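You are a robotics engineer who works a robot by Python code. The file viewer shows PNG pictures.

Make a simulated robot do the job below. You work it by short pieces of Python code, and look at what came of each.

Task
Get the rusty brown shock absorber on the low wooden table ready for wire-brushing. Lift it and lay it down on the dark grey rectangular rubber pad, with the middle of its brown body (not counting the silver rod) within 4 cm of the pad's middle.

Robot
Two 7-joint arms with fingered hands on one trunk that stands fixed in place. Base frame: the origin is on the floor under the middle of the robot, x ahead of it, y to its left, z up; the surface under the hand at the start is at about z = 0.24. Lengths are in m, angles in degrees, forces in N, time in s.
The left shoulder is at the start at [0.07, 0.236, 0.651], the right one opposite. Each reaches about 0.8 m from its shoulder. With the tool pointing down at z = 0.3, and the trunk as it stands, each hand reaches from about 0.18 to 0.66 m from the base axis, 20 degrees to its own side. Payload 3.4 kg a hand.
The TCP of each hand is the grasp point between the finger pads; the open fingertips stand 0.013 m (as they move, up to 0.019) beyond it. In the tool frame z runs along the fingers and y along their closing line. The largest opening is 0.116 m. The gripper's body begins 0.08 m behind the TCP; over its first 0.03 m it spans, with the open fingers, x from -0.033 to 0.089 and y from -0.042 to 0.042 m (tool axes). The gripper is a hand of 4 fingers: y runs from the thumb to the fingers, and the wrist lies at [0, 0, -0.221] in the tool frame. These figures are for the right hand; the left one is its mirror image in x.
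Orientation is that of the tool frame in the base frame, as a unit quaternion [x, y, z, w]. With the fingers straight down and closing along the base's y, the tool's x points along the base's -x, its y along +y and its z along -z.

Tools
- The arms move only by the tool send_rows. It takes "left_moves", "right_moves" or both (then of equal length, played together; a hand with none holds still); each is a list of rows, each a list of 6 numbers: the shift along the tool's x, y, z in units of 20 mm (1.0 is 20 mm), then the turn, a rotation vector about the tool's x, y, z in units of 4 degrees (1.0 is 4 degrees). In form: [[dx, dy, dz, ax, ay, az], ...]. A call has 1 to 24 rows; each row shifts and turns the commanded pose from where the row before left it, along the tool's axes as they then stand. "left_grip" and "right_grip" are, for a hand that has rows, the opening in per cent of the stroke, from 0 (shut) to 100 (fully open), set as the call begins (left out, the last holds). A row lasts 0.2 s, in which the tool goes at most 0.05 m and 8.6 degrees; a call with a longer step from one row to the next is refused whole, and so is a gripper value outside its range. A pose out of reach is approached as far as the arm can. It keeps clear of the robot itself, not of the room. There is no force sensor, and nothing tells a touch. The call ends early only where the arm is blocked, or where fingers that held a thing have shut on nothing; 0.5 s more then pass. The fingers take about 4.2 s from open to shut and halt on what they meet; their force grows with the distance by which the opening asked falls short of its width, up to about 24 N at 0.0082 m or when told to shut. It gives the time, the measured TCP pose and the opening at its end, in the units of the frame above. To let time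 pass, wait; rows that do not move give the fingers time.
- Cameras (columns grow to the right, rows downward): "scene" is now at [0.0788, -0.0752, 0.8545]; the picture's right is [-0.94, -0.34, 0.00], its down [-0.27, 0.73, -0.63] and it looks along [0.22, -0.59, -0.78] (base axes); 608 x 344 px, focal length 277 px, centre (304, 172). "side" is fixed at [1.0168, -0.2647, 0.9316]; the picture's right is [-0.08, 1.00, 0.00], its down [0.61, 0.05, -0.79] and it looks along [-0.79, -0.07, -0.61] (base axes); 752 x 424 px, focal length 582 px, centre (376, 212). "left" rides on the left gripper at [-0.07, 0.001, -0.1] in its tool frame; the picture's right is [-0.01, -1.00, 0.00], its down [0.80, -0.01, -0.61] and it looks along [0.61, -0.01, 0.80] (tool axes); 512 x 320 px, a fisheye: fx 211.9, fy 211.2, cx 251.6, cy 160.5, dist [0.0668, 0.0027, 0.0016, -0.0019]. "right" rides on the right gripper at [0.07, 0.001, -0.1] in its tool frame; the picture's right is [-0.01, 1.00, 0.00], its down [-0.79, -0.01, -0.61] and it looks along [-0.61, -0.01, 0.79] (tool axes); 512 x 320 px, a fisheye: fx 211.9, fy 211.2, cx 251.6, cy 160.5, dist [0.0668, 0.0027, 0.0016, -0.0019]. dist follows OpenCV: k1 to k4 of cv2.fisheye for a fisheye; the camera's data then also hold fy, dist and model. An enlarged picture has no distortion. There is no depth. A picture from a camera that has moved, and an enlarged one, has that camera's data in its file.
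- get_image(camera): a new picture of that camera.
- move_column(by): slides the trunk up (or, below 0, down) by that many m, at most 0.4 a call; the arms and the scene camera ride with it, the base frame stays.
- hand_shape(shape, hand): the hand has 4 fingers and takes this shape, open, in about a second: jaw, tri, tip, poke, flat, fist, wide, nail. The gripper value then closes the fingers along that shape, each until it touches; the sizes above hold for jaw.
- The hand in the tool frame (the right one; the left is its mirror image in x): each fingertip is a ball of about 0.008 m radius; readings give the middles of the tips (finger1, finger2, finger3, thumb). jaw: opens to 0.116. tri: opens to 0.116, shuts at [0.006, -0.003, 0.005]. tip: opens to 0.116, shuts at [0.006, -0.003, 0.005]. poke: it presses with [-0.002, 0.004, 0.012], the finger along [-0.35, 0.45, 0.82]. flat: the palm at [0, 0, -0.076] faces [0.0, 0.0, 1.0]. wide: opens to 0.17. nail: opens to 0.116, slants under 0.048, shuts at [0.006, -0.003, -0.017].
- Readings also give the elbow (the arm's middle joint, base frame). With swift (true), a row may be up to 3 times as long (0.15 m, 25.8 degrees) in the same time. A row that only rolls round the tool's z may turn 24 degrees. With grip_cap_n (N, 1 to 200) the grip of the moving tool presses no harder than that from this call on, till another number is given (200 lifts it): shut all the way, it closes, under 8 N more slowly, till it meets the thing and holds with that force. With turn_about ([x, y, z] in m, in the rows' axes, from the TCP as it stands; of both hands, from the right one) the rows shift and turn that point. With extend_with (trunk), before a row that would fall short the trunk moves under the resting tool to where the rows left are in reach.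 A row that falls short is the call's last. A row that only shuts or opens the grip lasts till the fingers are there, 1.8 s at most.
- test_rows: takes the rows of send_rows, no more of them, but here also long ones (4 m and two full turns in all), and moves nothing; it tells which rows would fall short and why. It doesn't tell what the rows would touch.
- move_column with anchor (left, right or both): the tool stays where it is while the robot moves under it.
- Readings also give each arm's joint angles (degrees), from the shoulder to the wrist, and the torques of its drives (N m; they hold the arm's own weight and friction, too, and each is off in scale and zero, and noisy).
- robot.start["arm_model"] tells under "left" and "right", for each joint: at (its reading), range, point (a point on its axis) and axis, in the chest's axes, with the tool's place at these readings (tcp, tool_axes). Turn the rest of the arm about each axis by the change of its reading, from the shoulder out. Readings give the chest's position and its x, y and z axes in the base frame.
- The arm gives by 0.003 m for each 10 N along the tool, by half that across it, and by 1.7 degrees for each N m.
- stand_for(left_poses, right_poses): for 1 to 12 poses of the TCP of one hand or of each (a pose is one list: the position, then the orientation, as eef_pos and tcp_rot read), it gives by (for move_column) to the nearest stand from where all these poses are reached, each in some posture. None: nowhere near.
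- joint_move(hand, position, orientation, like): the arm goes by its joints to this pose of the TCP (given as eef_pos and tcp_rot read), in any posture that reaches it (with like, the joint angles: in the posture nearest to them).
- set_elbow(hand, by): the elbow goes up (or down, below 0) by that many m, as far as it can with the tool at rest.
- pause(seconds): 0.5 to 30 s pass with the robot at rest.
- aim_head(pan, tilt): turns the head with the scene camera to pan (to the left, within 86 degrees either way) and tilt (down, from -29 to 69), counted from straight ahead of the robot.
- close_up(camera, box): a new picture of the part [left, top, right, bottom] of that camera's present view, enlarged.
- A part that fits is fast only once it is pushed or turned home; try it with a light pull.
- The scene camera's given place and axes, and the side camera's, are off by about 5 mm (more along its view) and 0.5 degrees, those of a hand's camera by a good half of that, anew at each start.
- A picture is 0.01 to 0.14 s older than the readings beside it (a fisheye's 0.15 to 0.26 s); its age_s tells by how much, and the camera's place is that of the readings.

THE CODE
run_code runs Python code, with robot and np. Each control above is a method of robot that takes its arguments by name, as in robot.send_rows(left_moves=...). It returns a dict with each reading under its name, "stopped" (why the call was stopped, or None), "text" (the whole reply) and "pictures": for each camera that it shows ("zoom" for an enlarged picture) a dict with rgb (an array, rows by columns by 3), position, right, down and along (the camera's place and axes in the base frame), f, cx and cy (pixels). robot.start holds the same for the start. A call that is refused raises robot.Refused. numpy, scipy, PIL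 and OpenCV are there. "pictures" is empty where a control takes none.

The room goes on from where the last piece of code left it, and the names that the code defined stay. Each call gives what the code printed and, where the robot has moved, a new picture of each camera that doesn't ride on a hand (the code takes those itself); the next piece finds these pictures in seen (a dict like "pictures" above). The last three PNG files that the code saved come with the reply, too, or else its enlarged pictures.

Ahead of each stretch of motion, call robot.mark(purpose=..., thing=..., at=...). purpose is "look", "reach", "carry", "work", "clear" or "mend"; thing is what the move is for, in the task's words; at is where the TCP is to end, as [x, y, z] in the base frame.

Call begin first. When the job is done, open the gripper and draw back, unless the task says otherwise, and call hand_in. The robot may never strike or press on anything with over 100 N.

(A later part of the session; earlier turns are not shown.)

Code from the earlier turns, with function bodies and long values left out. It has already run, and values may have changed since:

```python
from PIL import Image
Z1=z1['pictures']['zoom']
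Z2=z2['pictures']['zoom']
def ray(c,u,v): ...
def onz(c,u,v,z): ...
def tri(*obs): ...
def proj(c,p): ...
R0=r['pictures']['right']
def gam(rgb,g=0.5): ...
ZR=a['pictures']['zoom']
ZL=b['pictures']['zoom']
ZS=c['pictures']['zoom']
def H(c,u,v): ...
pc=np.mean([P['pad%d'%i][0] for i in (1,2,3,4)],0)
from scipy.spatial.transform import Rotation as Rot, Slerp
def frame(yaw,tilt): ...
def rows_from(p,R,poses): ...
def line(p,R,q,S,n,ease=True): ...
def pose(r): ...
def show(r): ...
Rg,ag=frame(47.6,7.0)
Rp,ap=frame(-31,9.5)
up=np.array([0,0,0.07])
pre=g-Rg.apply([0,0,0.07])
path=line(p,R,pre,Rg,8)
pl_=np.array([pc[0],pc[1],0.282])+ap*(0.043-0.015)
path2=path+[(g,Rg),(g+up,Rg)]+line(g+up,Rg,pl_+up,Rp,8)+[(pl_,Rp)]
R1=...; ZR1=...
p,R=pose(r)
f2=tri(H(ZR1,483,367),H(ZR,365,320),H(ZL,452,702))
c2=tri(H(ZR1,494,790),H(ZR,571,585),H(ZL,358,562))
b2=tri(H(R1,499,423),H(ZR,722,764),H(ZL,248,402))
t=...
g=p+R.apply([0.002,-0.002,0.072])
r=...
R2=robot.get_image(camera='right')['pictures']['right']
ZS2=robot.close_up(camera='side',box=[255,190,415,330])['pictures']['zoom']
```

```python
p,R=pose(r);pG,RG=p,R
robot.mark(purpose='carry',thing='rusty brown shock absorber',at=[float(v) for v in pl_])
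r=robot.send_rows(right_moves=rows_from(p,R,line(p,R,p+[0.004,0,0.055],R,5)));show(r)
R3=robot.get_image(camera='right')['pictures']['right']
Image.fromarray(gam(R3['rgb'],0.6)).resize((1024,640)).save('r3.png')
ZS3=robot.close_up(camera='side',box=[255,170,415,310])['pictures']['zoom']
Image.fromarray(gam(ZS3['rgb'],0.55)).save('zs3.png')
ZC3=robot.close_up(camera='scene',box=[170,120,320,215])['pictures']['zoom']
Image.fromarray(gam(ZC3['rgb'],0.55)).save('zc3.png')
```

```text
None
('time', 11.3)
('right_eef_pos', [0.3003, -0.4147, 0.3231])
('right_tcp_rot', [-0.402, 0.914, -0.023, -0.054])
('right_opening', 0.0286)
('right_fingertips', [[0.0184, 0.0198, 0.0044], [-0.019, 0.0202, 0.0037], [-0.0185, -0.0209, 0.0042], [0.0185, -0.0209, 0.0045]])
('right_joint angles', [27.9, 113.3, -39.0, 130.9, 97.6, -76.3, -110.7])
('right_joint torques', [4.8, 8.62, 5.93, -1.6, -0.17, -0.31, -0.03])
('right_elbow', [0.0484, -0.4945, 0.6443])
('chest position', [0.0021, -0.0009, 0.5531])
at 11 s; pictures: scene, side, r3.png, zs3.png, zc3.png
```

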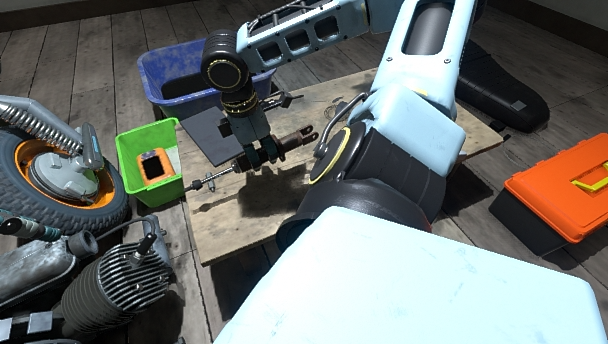

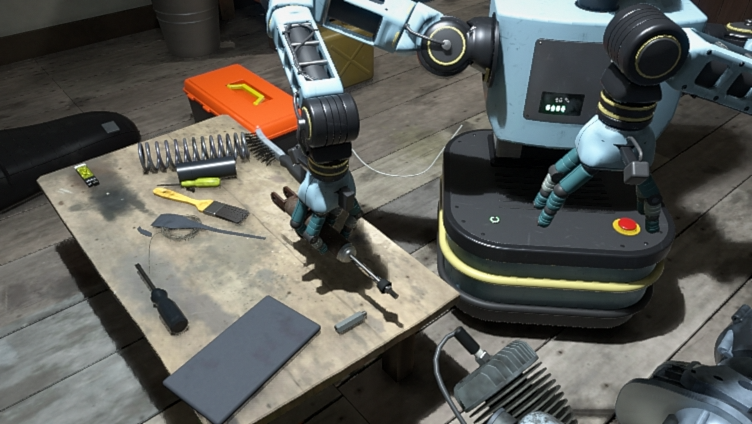

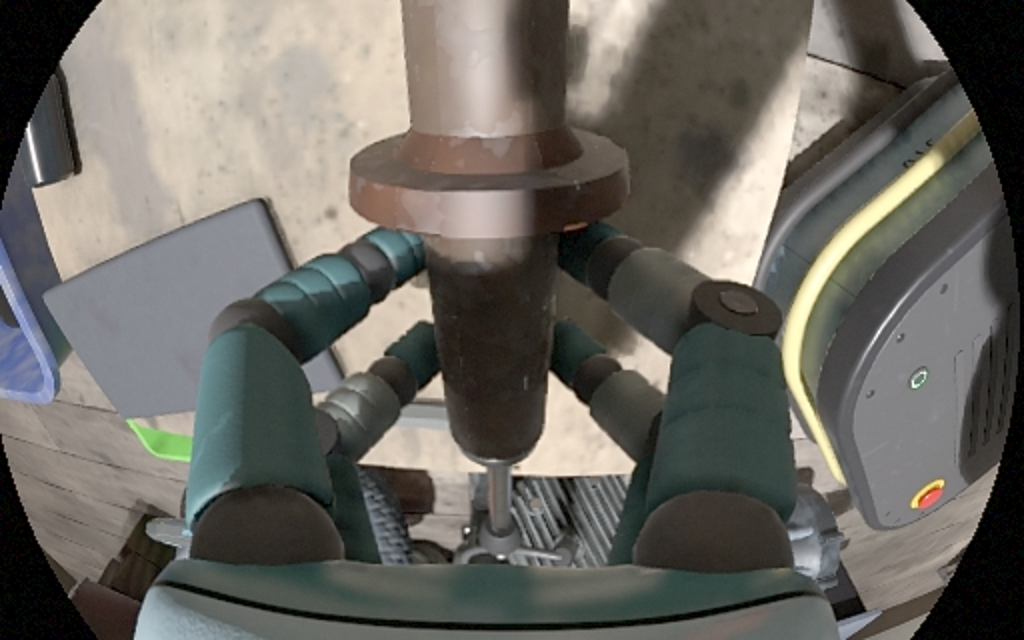

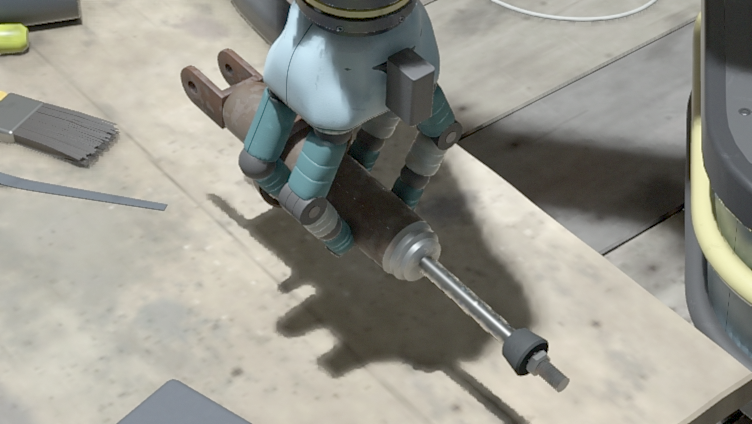

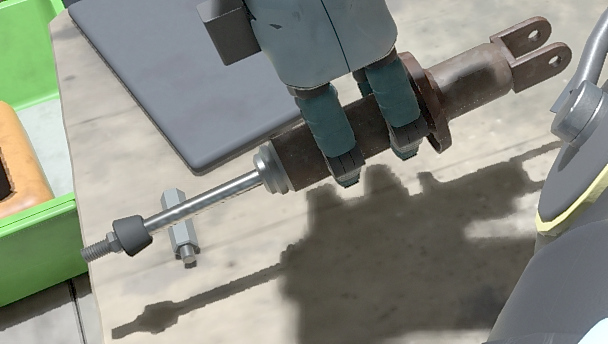

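```python
p,R=pose(r)
# how far it rose as the fingers shut (same side camera, before and after); axial place kept
ay=RG.apply([0,1,0]);az=-RG.apply([0,0,1])
for n,o1,o2,zz in (('tip',(Z1,535,369),(ZS2,562,395),0.250),('root',(Z1,411,256),(ZS2,431,274),0.263),('holeA',H(ZS,393,211),(ZS2,208,100),0.288)):
    q=onz(*o1,zz);o,d=ray(*o2)
    for dy in (0,0.001,0.002):
        s=np.linalg.lstsq(np.c_[az,-d],o-q-ay*dy,rcond=None)
        print(n,dy,s[0][0],np.sqrt(s[1]))
    s=np.linalg.solve(np.c_[az,ay,-d],o-q);print('  free',s[:2])
# flange by its width in the hand camera
def flange_at(c,l,rr,D):
    o,d1=ray(*H(c,*l));_,d2=ray(*H(c,*rr));m=d1+d2;m/=np.linalg.norm(m)
    return o+m*(D/2)/np.sin(np.arccos(d1@d2)/2)
for D in (0.063,0.064,0.065):
    a=flange_at(ZR1,(303,367),(663,367),D);b=flange_at(R3,(350,180),(629,175),D)
    print(D,a,a[2]-D/2,R.inv().apply(b-p))
for n,o1,o2 in (('tip',(ZS3,563,384),(ZC3,83,255)),('root',(ZS3,425,264),(ZC3,262,174)),('holeA',(ZS3,191,87),(ZC3,534,35))):
    q=tri(o1,o2);print(n,q,R.inv().apply(q[0]-p))
print('pad1',tri(H(R3,261,198),H(ZR,176,711),H(ZL,690,453),H(R1,261,175)))
print('pad3',tri(H(R3,43,294),H(R0,370,318),H(R1,48,273)))
print('pad4',tri(H(R3,125,419),H(R0,460,360),H(R1,126,400)))
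```

```text
tip 0 0.0003307920177669649 [0.0002]
tip 0.001 -0.0006929086007779303 [0.0004]
tip 0.002 -0.0017166092193227375 [0.001]
  free [-0.0001  0.0004]
root 0 0.00034546366754975794 [0.0013]
root 0.001 -0.00046467455376715723 [0.0005]
root 0.002 -0.001274812775083994 [0.0002]
  free [-0.0011  0.0018]
holeA 0 -0.000446266274050418 [0.0017]
holeA 0.001 -0.0009776142127576927 [0.0008]
holeA 0.002 -0.0015089621514649348 [0.]
  free [-0.0015  0.002 ]
0.063 [ 0.272  -0.4454  0.2785] 0.24696114962187218 [ 0.0389 -0.0029 -0.0046]
0.064 [ 0.2721 -0.4454  0.2758] 0.2437827551714257 [ 0.0384 -0.003  -0.0031]
0.065 [ 0.2722 -0.4454  0.2731] 0.2406043607209792 [ 0.038  -0.003  -0.0015]
tip (array([ 0.409 , -0.2876,  0.308 ]), [0.0024, 0.0024]) [-0.1678  0.0058 -0.0046]
root (array([ 0.3393, -0.3637,  0.3191]), [0.0029, 0.0029]) [-0.064   0.0057 -0.0035]
holeA (array([ 0.2261, -0.5079,  0.3395]), [0.0001, 0.0001]) [ 0.1199 -0.0083 -0.0024]
pad1 (array([ 0.3712, -0.5045,  0.2531]), [0.0013, 0.0019, 0.0003, 0.0022])
pad3 (array([ 0.5416, -0.607 ,  0.2596]), [0.0021, 0.0025, 0.0022])
pad4 (array([ 0.6029, -0.514 ,  0.2578]), [0.0023, 0.0031, 0.0032])
at 11 s; pictures: none, as the robot has not moved
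```

```python
pc=np.array([0.4865,-0.5075,0.250])
Rp,ap=frame(-31,10)
pl_=np.array([pc[0],pc[1],0])+ap*0.025;pl_[2]=0.2745
robot.mark(purpose='carry',thing='rusty brown shock absorber',at=[float(v) for v in pl_])
n=15
path=line(p,R,pl_+[0,0,0.022],Rp,n)
path=[(q+np.array([0,0,0.028*np.sin(np.pi*(i+1)/n)]),S) for i,(q,S) in enumerate(path)]
rows=rows_from(p,R,path)
print(max(np.linalg.norm(w[3:])*4 for w in rows))
t=robot.test_rows(right_moves=rows_from(p,R,path+[(pl_-[0,0,0.004],Rp)]))['text'];print(t)
if 'would fall short' not in t:
    r=robot.send_rows(right_moves=rows);show(r)
    R4=robot.get_image(camera='right')['pictures']['right']
    Image.fromarray(gam(R4['rgb'],0.6)).resize((1024,640)).save('r4.png')
    ZS4=robot.close_up(camera='side',box=[120,270,350,424])['pictures']['zoom']
    Image.fromarray(gam(ZS4['rgb'],0.55)).resize((1504,848)).save('zs4.png')
    ZP=robot.close_up(camera='left',box=[400,45,440,85])['pictures']['zoom']
    ZL4=robot.get_image(camera='left')['pictures']['left']
    Image.fromarray(gam(ZL4['rgb'],0.55)).resize((1024,640)).save('l4.png')
```

```text
6.53856098817782
every row is in reach
right fingertips at the last pose, as now bent (base frame): [[0.502, -0.491, 0.27], [0.534, -0.51, 0.263], [0.513, -0.545, 0.263], [0.481, -0.526, 0.27]]
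None
('time', 15.6)
('right_eef_pos', [0.5089, -0.5205, 0.2968])
('right_tcp_rot', [0.266, 0.96, 0.023, -0.085])
('right_opening', 0.0285)
('right_fingertips', [[0.0184, 0.0198, 0.0044], [-0.019, 0.0202, 0.0037], [-0.0185, -0.0209, 0.0042], [0.0185, -0.0209, 0.0045]])
('right_joint angles', [67.5, 49.4, -43.8, 41.3, 61.3, -106.5, -74.5])
('right_joint torques', [15.63, 4.05, 4.02, 2.93, 0.18, -0.6, -0.03])
('right_elbow', [0.2575, -0.4329, 0.4945])
('chest position', [0.0018, -0.002, 0.5509])
at 16 s; pictures: scene, side, r4.png, zs4.png, l4.png
```

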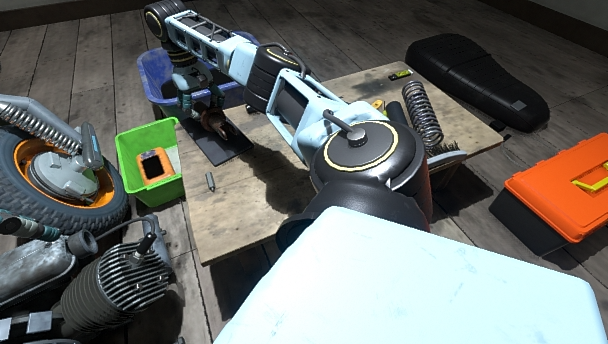

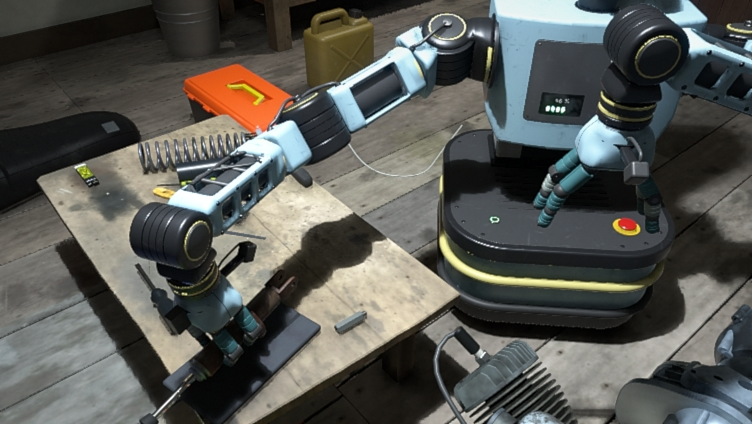

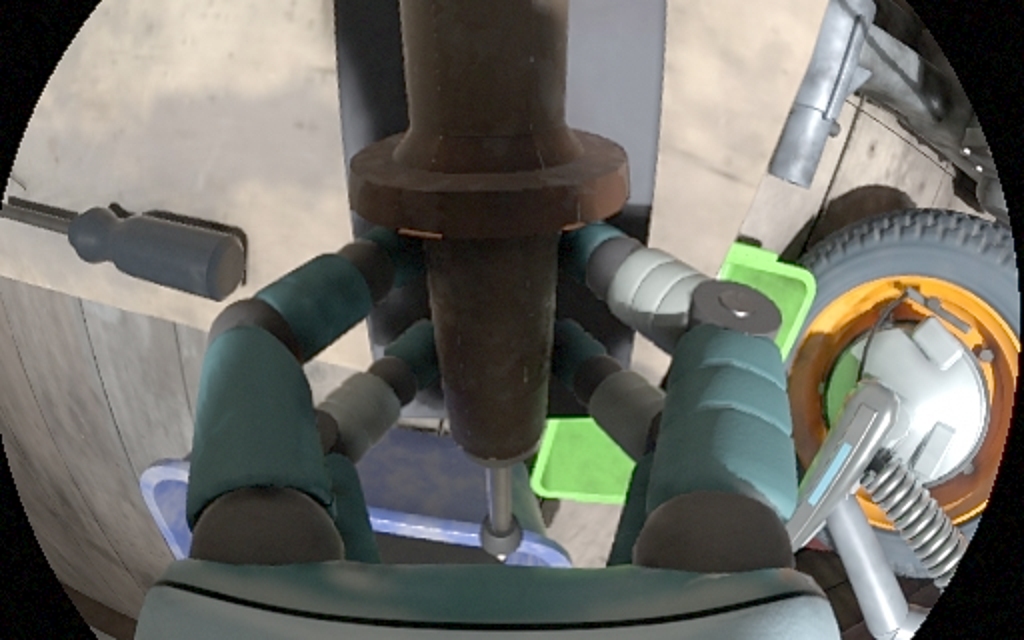

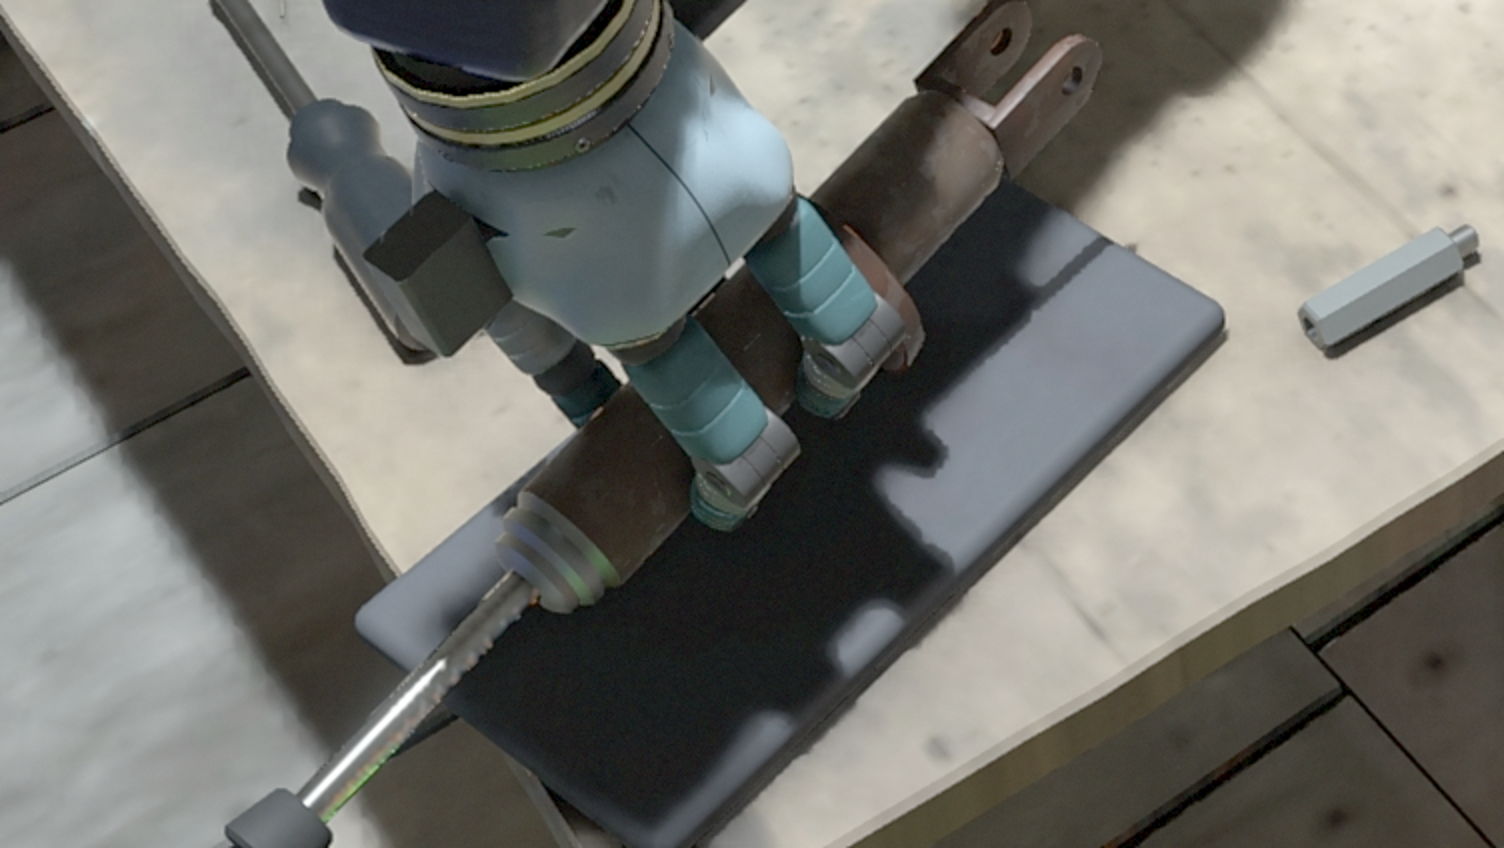

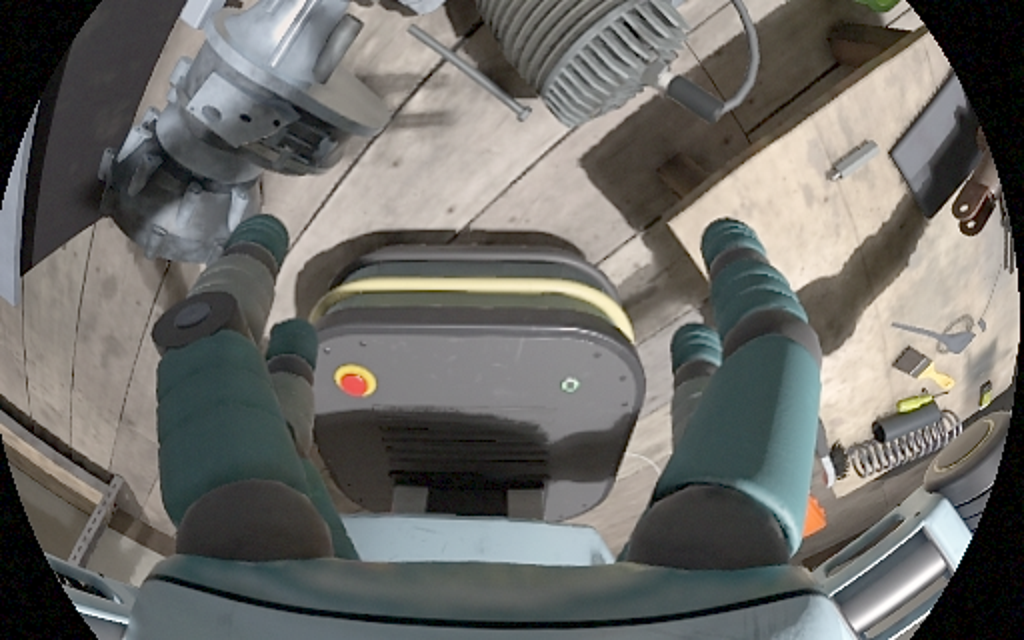

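```python
p,R=pose(r)
ul=np.array([np.cos(np.radians(-31)),np.sin(np.radians(-31)),0]);uw=np.array([-ul[1],ul[0],0])
def padxy(q): return np.array([(q-pc)@ul,(q-pc)@uw,q[2]])
for z in (0.246,0.248,0.250,0.252):
    print(z,[padxy(onz(*H(R4,u,v),z))[:2] for u,v in ((335,20),(665,20),(343,130),(658,150),(580,418),(425,418))])
    print('   side',[padxy(onz(Z2,u,v,z))[:2] for u,v in ((250,190),(420,283),(470,108),(170,362))])
print('flange',padxy(p+R.apply([0.039,-0.003,-0.002])))
ZP=robot.close_up(camera='side',box=[290,305,350,345])['pictures']['zoom']
Image.fromarray(gam(ZP['rgb'],0.5)).save('zp.png')
ZP2=robot.close_up(camera='scene',box=[185,105,265,175])['pictures']['zoom']
Image.fromarray(gam(ZP2['rgb'],0.5)).resize((1216,688)).save('zp2.png')
ZP3=robot.close_up(camera='left',box=[435,55,495,115])['pictures']['zoom']
Image.fromarray(gam(ZP3['rgb'],0.5)).resize((1024,1024)).save('zp3.png')
for c in (ZP,ZP2,ZP3): print(proj(c,[0.4266,-0.4048,0.25]),proj(c,[0.4266,-0.4048,0.24]))
```

```text
0.246 [array([-0.0645, -0.0593]), array([-0.063 ,  0.0589]), array([-0.0231, -0.0592]), array([-0.0143,  0.059 ]), array([0.1124, 0.0375]), array([ 0.112 , -0.0393])]
   side [array([ 0.0029, -0.055 ]), array([-0.0066,  0.0631]), array([-0.1126,  0.0017]), array([ 0.0999, -0.0041])]
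0.248 [array([-0.064 , -0.0585]), array([-0.0625,  0.0582]), array([-0.0232, -0.0584]), array([-0.0144,  0.0583]), array([0.1107, 0.0371]), array([ 0.1103, -0.0388])]
   side [array([ 0.0039, -0.0534]), array([-0.0056,  0.0643]), array([-0.1113,  0.0031]), array([ 0.1006, -0.0027])]
0.25 [array([-0.0635, -0.0578]), array([-0.062 ,  0.0575]), array([-0.0232, -0.0577]), array([-0.0146,  0.0575]), array([0.109 , 0.0366]), array([ 0.1086, -0.0383])]
   side [array([ 0.0048, -0.0518]), array([-0.0047,  0.0655]), array([-0.11  ,  0.0045]), array([ 0.1012, -0.0013])]
0.252 [array([-0.063, -0.057]), array([-0.0615,  0.0568]), array([-0.0232, -0.0569]), array([-0.0147,  0.0568]), array([0.1073, 0.0362]), array([ 0.1069, -0.0378])]
   side [array([ 0.0058, -0.0503]), array([-0.0037,  0.0668]), array([-0.1087,  0.0059]), array([0.1019, 0.0002])]
flange [-0.0121 -0.0026  0.3056]
[347.0355 226.8547] [351.2634 273.1979]
[252.7702 295.4825] [257.8227 308.6582]
[263.4452 442.2076] [254.4924 440.4747]
at 16 s; pictures: zp.png, zp2.png, zp3.png
```

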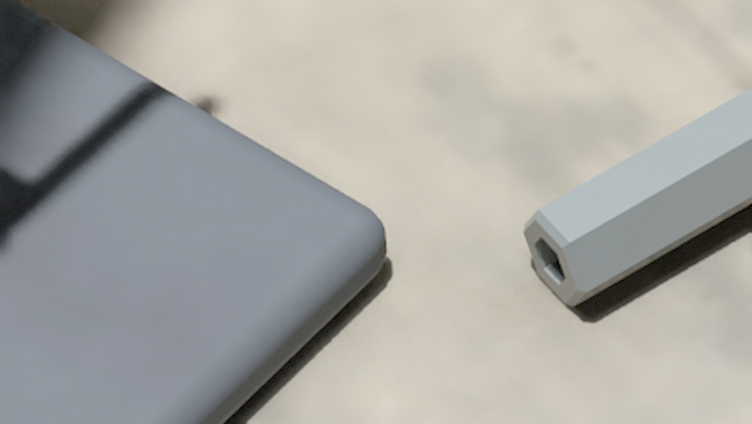

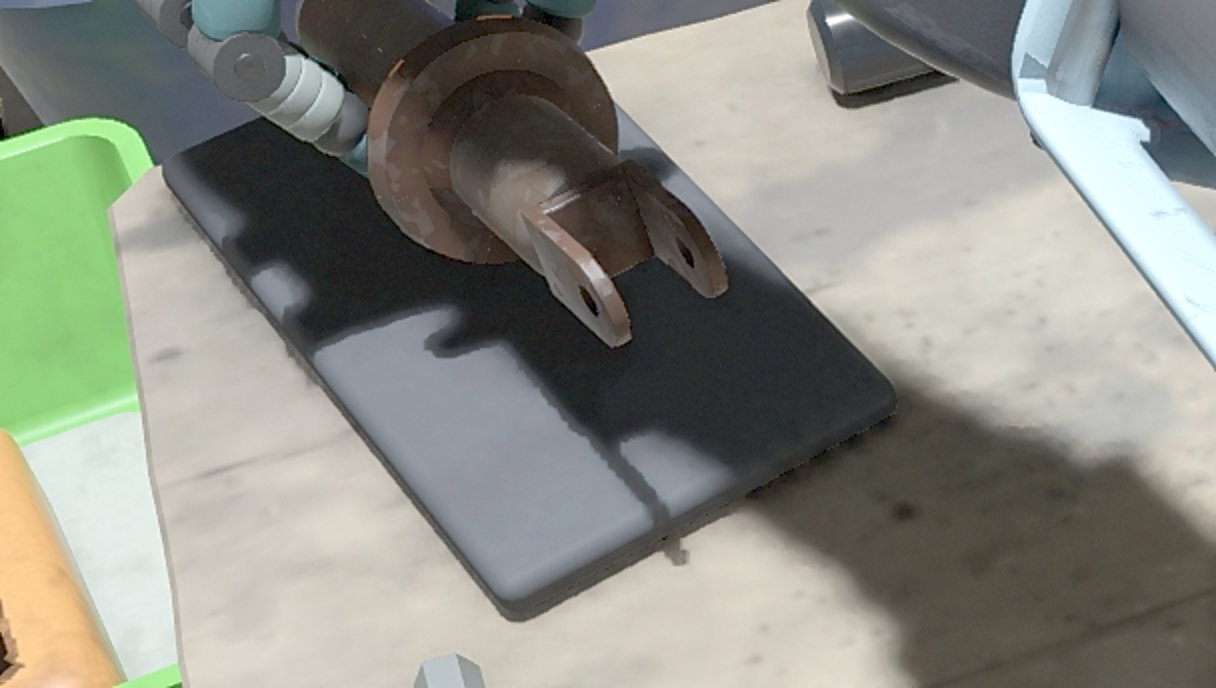

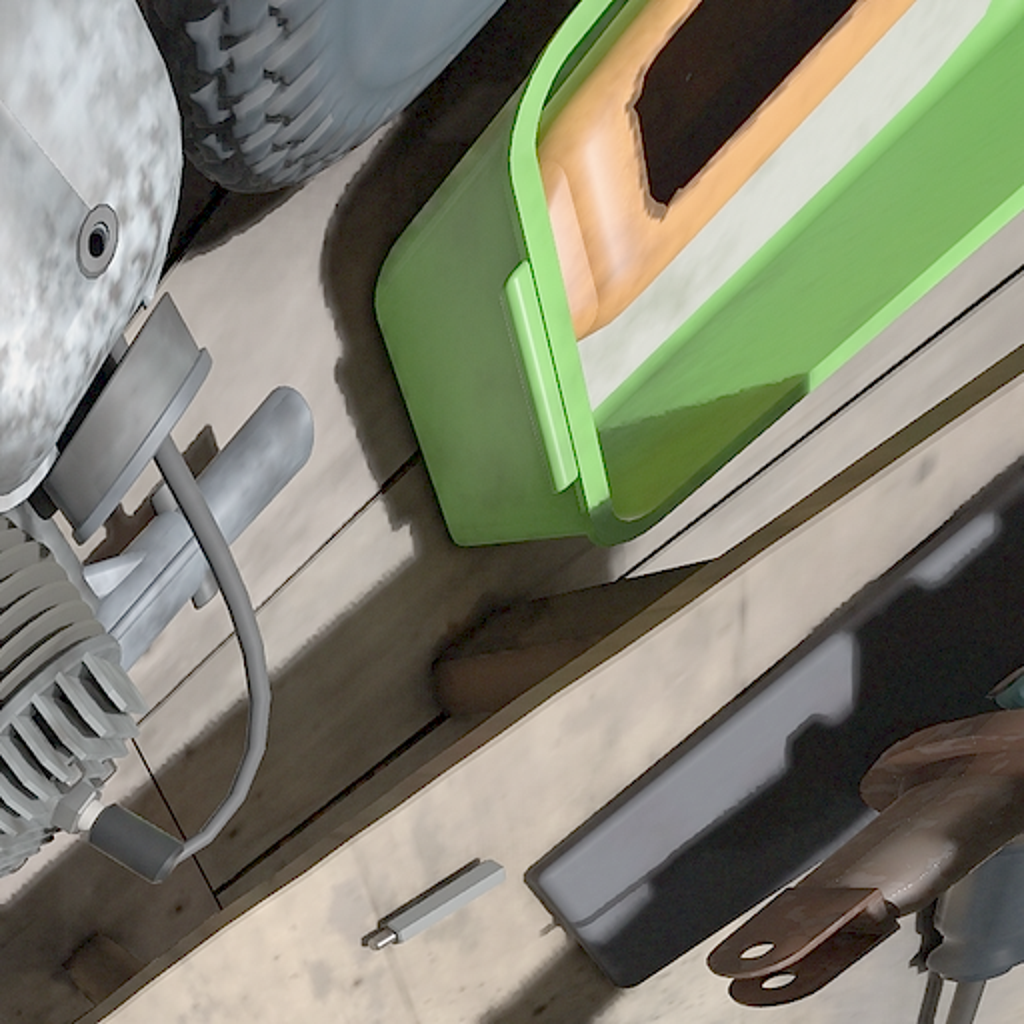

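```python
tgt=np.array([p[0]-0.001,p[1]+0.001,0.2742])
robot.mark(purpose='carry',thing='rusty brown shock absorber',at=[float(v) for v in tgt])
path=[(p+(tgt-p)*t,Rp) for t in (0.35,0.65,0.87,1.0)]
r=robot.send_rows(right_moves=rows_from(p,R,path));show(r)
R5=robot.get_image(camera='right')['pictures']['right']
Image.fromarray(gam(R5['rgb'],0.6)).resize((1024,640)).save('r5.png')
ZS5=robot.close_up(camera='side',box=[120,270,350,424])['pictures']['zoom']
Image.fromarray(gam(ZS5['rgb'],0.5)).resize((1504,848)).save('zs5.png')
ZC5=robot.close_up(camera='scene',box=[185,105,265,175])['pictures']['zoom']
Image.fromarray(gam(ZC5['rgb'],0.5)).resize((1216,688)).save('zc5.png')
```

```text
None
('time', 17.1)
('right_eef_pos', [0.509, -0.5183, 0.2758])
('right_tcp_rot', [0.267, 0.96, 0.021, -0.082])
('right_opening', 0.0282)
('right_fingertips', [[0.0195, 0.0197, 0.0044], [-0.0191, 0.0186, 0.0041], [-0.0185, -0.0209, 0.0042], [0.0181, -0.0225, 0.0035]])
('right_joint angles', [64.6, 49.4, -43.3, 41.9, 61.7, -103.9, -74.1])
('right_joint torques', [11.54, 4.49, 2.91, 2.29, 0.18, -0.36, -0.03])
('right_elbow', [0.2537, -0.4334, 0.4879])
('chest position', [0.0014, -0.0016, 0.551])
at 17 s; pictures: scene, side, r5.png, zs5.png, zc5.png
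```

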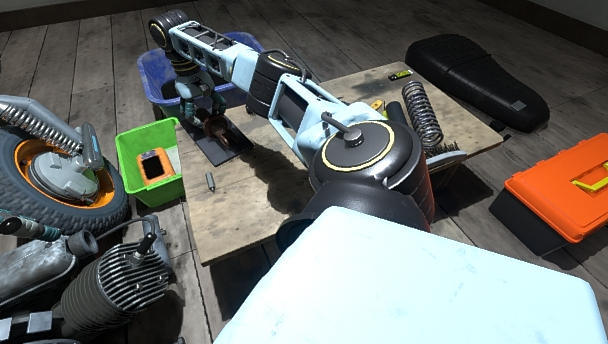

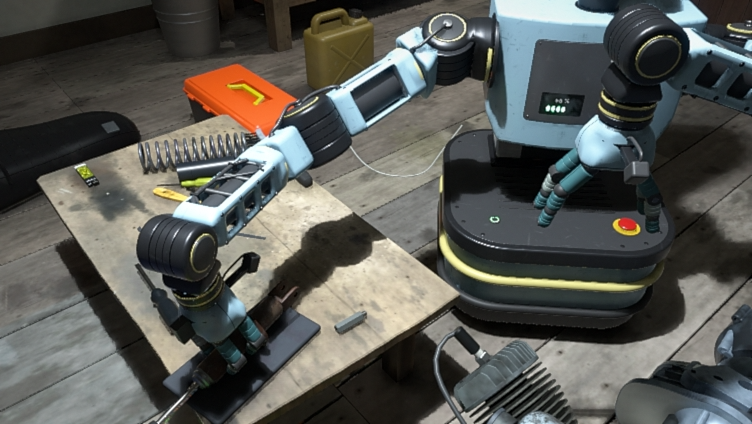

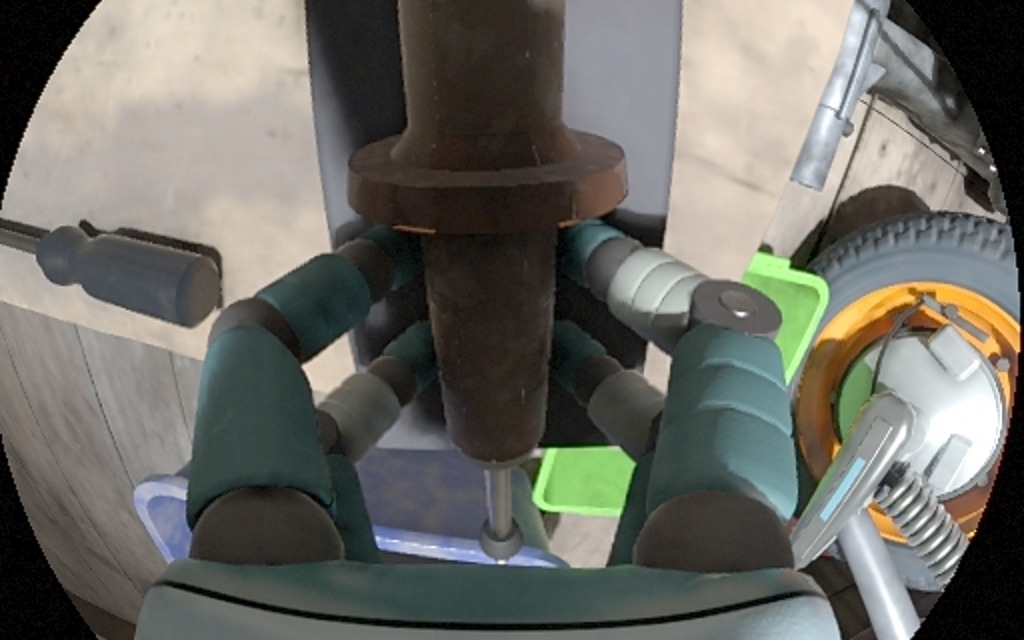

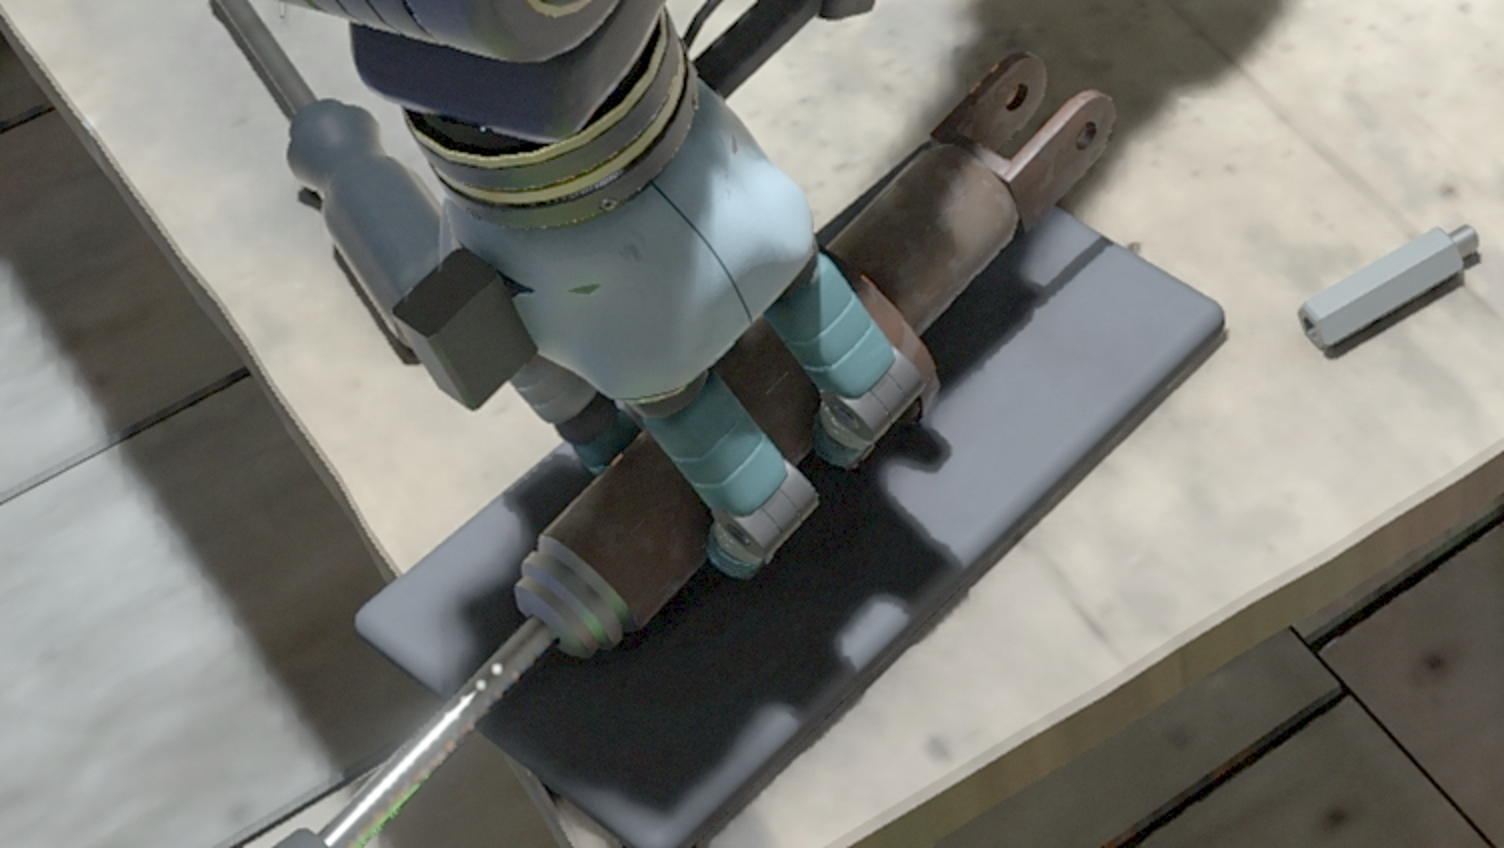

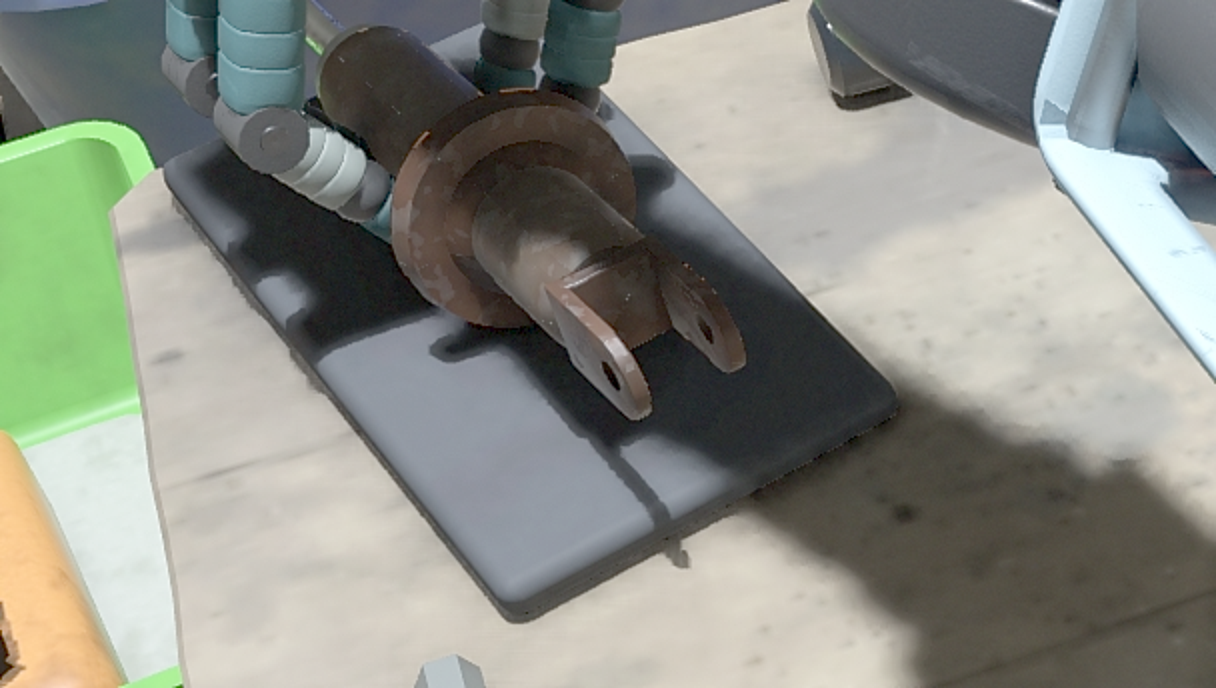

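```python
p,R=pose(r)
back=p+np.array([-0.035,0.02,0.16])
robot.mark(purpose='clear',thing='rusty brown shock absorber',at=[float(v) for v in back])
r=robot.send_rows(right_moves=[[0]*6],right_grip=55);show(r)
import time
R6=robot.get_image(camera='right')['pictures']['right']
time.sleep(1.0)
x=robot.get_image(camera='right');R7=x['pictures']['right'];print(x['text'])
Image.fromarray(gam(R6['rgb'],0.6)).resize((1024,640)).save('r6.png')
Image.fromarray(gam(R7['rgb'],0.6)).resize((1024,640)).save('r7.png')
ZC6=robot.close_up(camera='scene',box=[185,105,265,175])['pictures']['zoom']
Image.fromarray(gam(ZC6['rgb'],0.5)).resize((1216,688)).save('zc6.png')
```

```text
None
('time', 18.3)
('right_eef_pos', [0.5085, -0.5186, 0.2757])
('right_tcp_rot', [0.266, 0.96, 0.022, -0.084])
('right_opening', 0.0634)
('right_fingertips', [[0.0197, 0.0403, 0.0054], [-0.0194, 0.0391, 0.0049], [-0.0182, -0.039, 0.0048], [0.0172, -0.0402, 0.0044]])
('right_joint angles', [64.5, 49.3, -43.3, 41.6, 61.8, -103.9, -74.2])
('right_joint torques', [12.62, 3.95, 2.83, 2.22, 0.08, -0.2, -0.05])
('right_elbow', [0.2537, -0.4334, 0.4879])
('chest position', [0.0014, -0.0016, 0.5509])
taken
at 18 s; pictures: scene, side, r6.png, r7.png, zc6.png
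```

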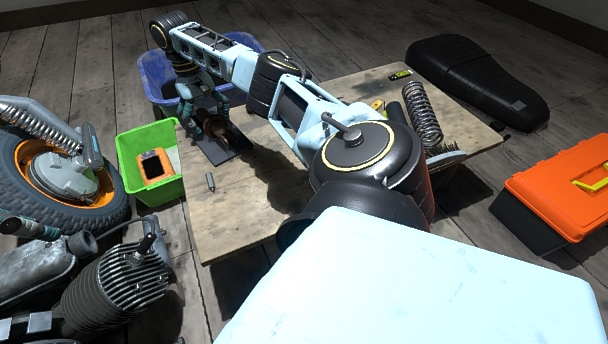

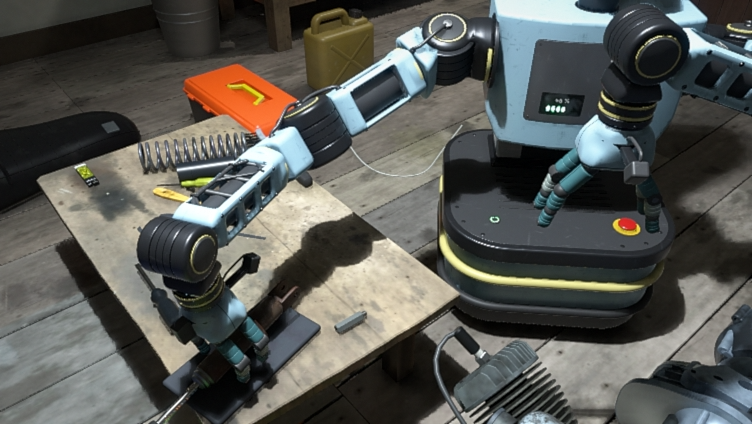

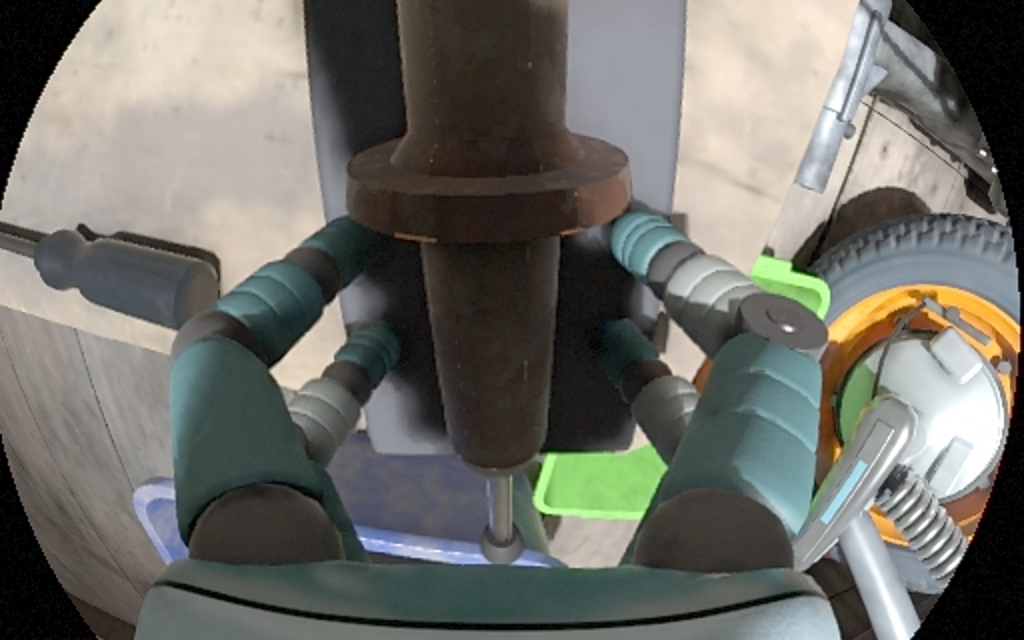

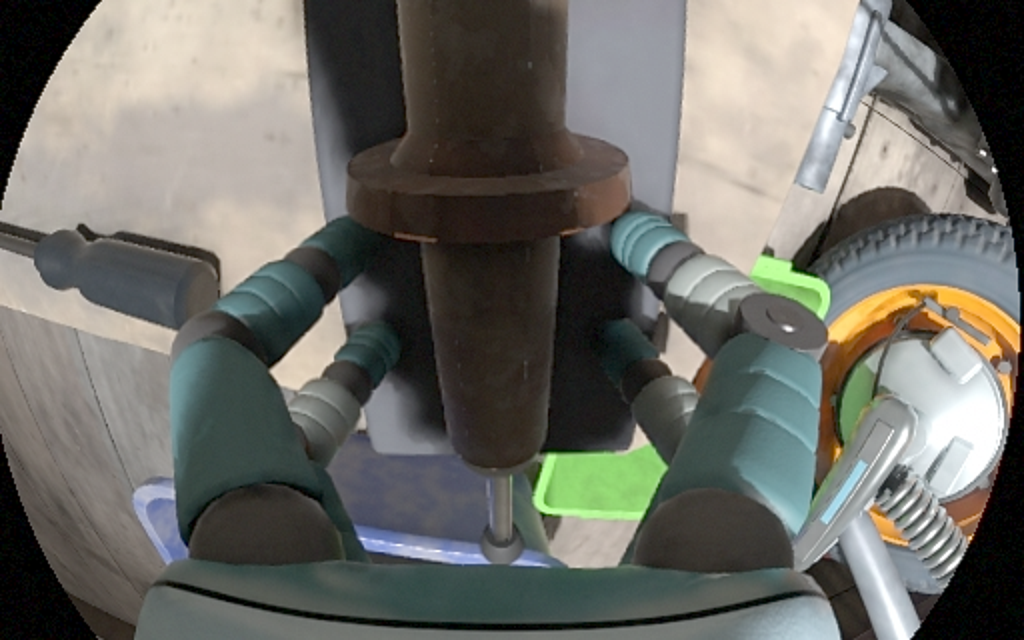

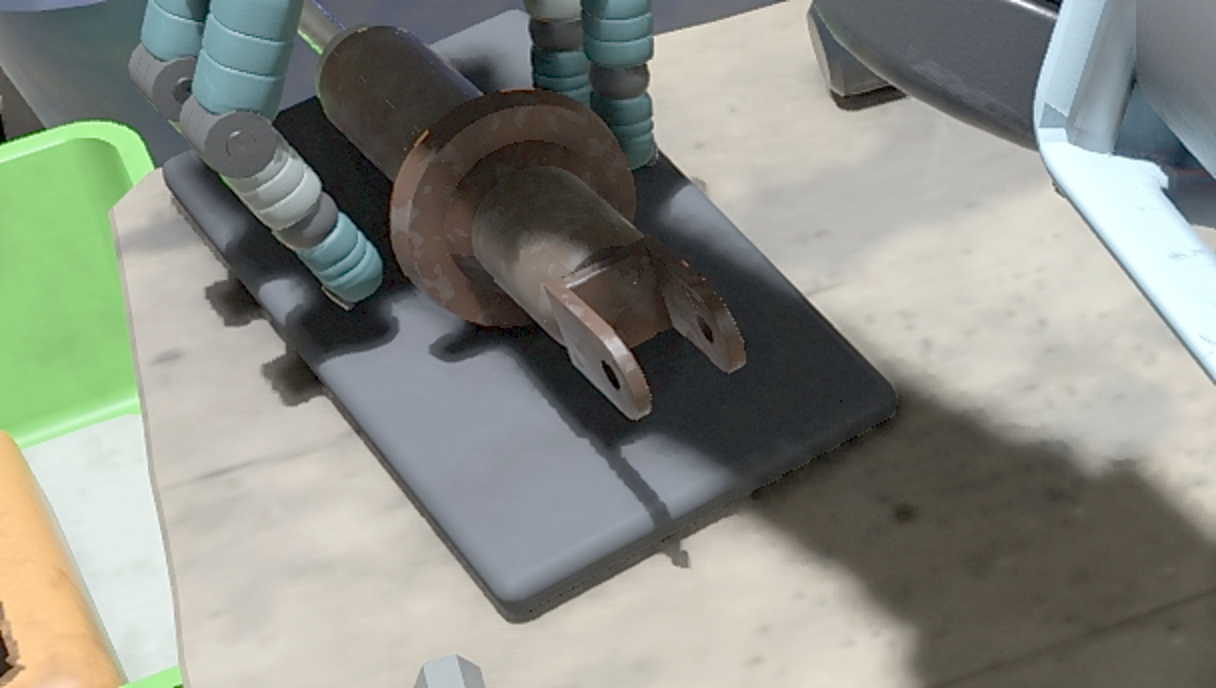

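```python
p,R=pose(r)
c1=p-R.apply([0,0,0.12]);back=p+np.array([-0.05,0.03,0.16])
robot.mark(purpose='clear',thing='rusty brown shock absorber',at=[float(v) for v in back])
Re,_=frame(-31,0);sl=Slerp([0,1],Rot.concatenate([R,Re]))
path=[((1-t)**2*p+2*t*(1-t)*c1+t*t*back,sl(t)) for t in (0.06,0.16,0.29,0.44,0.6,0.76,0.9,1.0)]
rows=rows_from(p,R,path)
t=robot.test_rows(right_moves=rows)['text'];print(t)
if 'would fall short' not in t:
    r=robot.send_rows(right_moves=rows,right_grip=100);show(r)
    R8=robot.get_image(camera='right')['pictures']['right']
    ZR8=robot.close_up(camera='right',box=[160,0,345,185])['pictures']['zoom']
    Image.fromarray(gam(ZR8['rgb'],0.55)).resize((1024,1024)).save('zr8.png')
    ZS8=robot.close_up(camera='side',box=[120,270,350,424])['pictures']['zoom']
    Image.fromarray(gam(ZS8['rgb'],0.5)).resize((1504,848)).save('zs8.png')
```

```text
every row is in reach
right fingertips at the last pose, as now bent (base frame): [[0.461, -0.443, 0.429], [0.493, -0.463, 0.429], [0.453, -0.53, 0.429], [0.421, -0.512, 0.429]]
None
('time', 21.2)
('right_eef_pos', [0.4554, -0.4847, 0.4331])
('right_tcp_rot', [0.269, 0.963, 0.002, 0.001])
('right_opening', 0.1159)
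('right_fingertips', [[0.0191, 0.0662, 0.0047], [-0.0191, 0.066, 0.0046], [-0.019, -0.0663, 0.0043], [0.0181, -0.0651, 0.0047]])
('right_joint angles', [72.1, 72.6, -47.8, 83.3, 81.2, -113.7, -51.9])
('right_joint torques', [9.42, 2.52, 5.03, 0.4, -0.02, -0.11, -0.1])
('right_elbow', [0.1746, -0.4912, 0.5363])
('chest position', [0.0025, -0.0014, 0.5503])
at 21 s; pictures: scene, side, zr8.png, zs8.png
```

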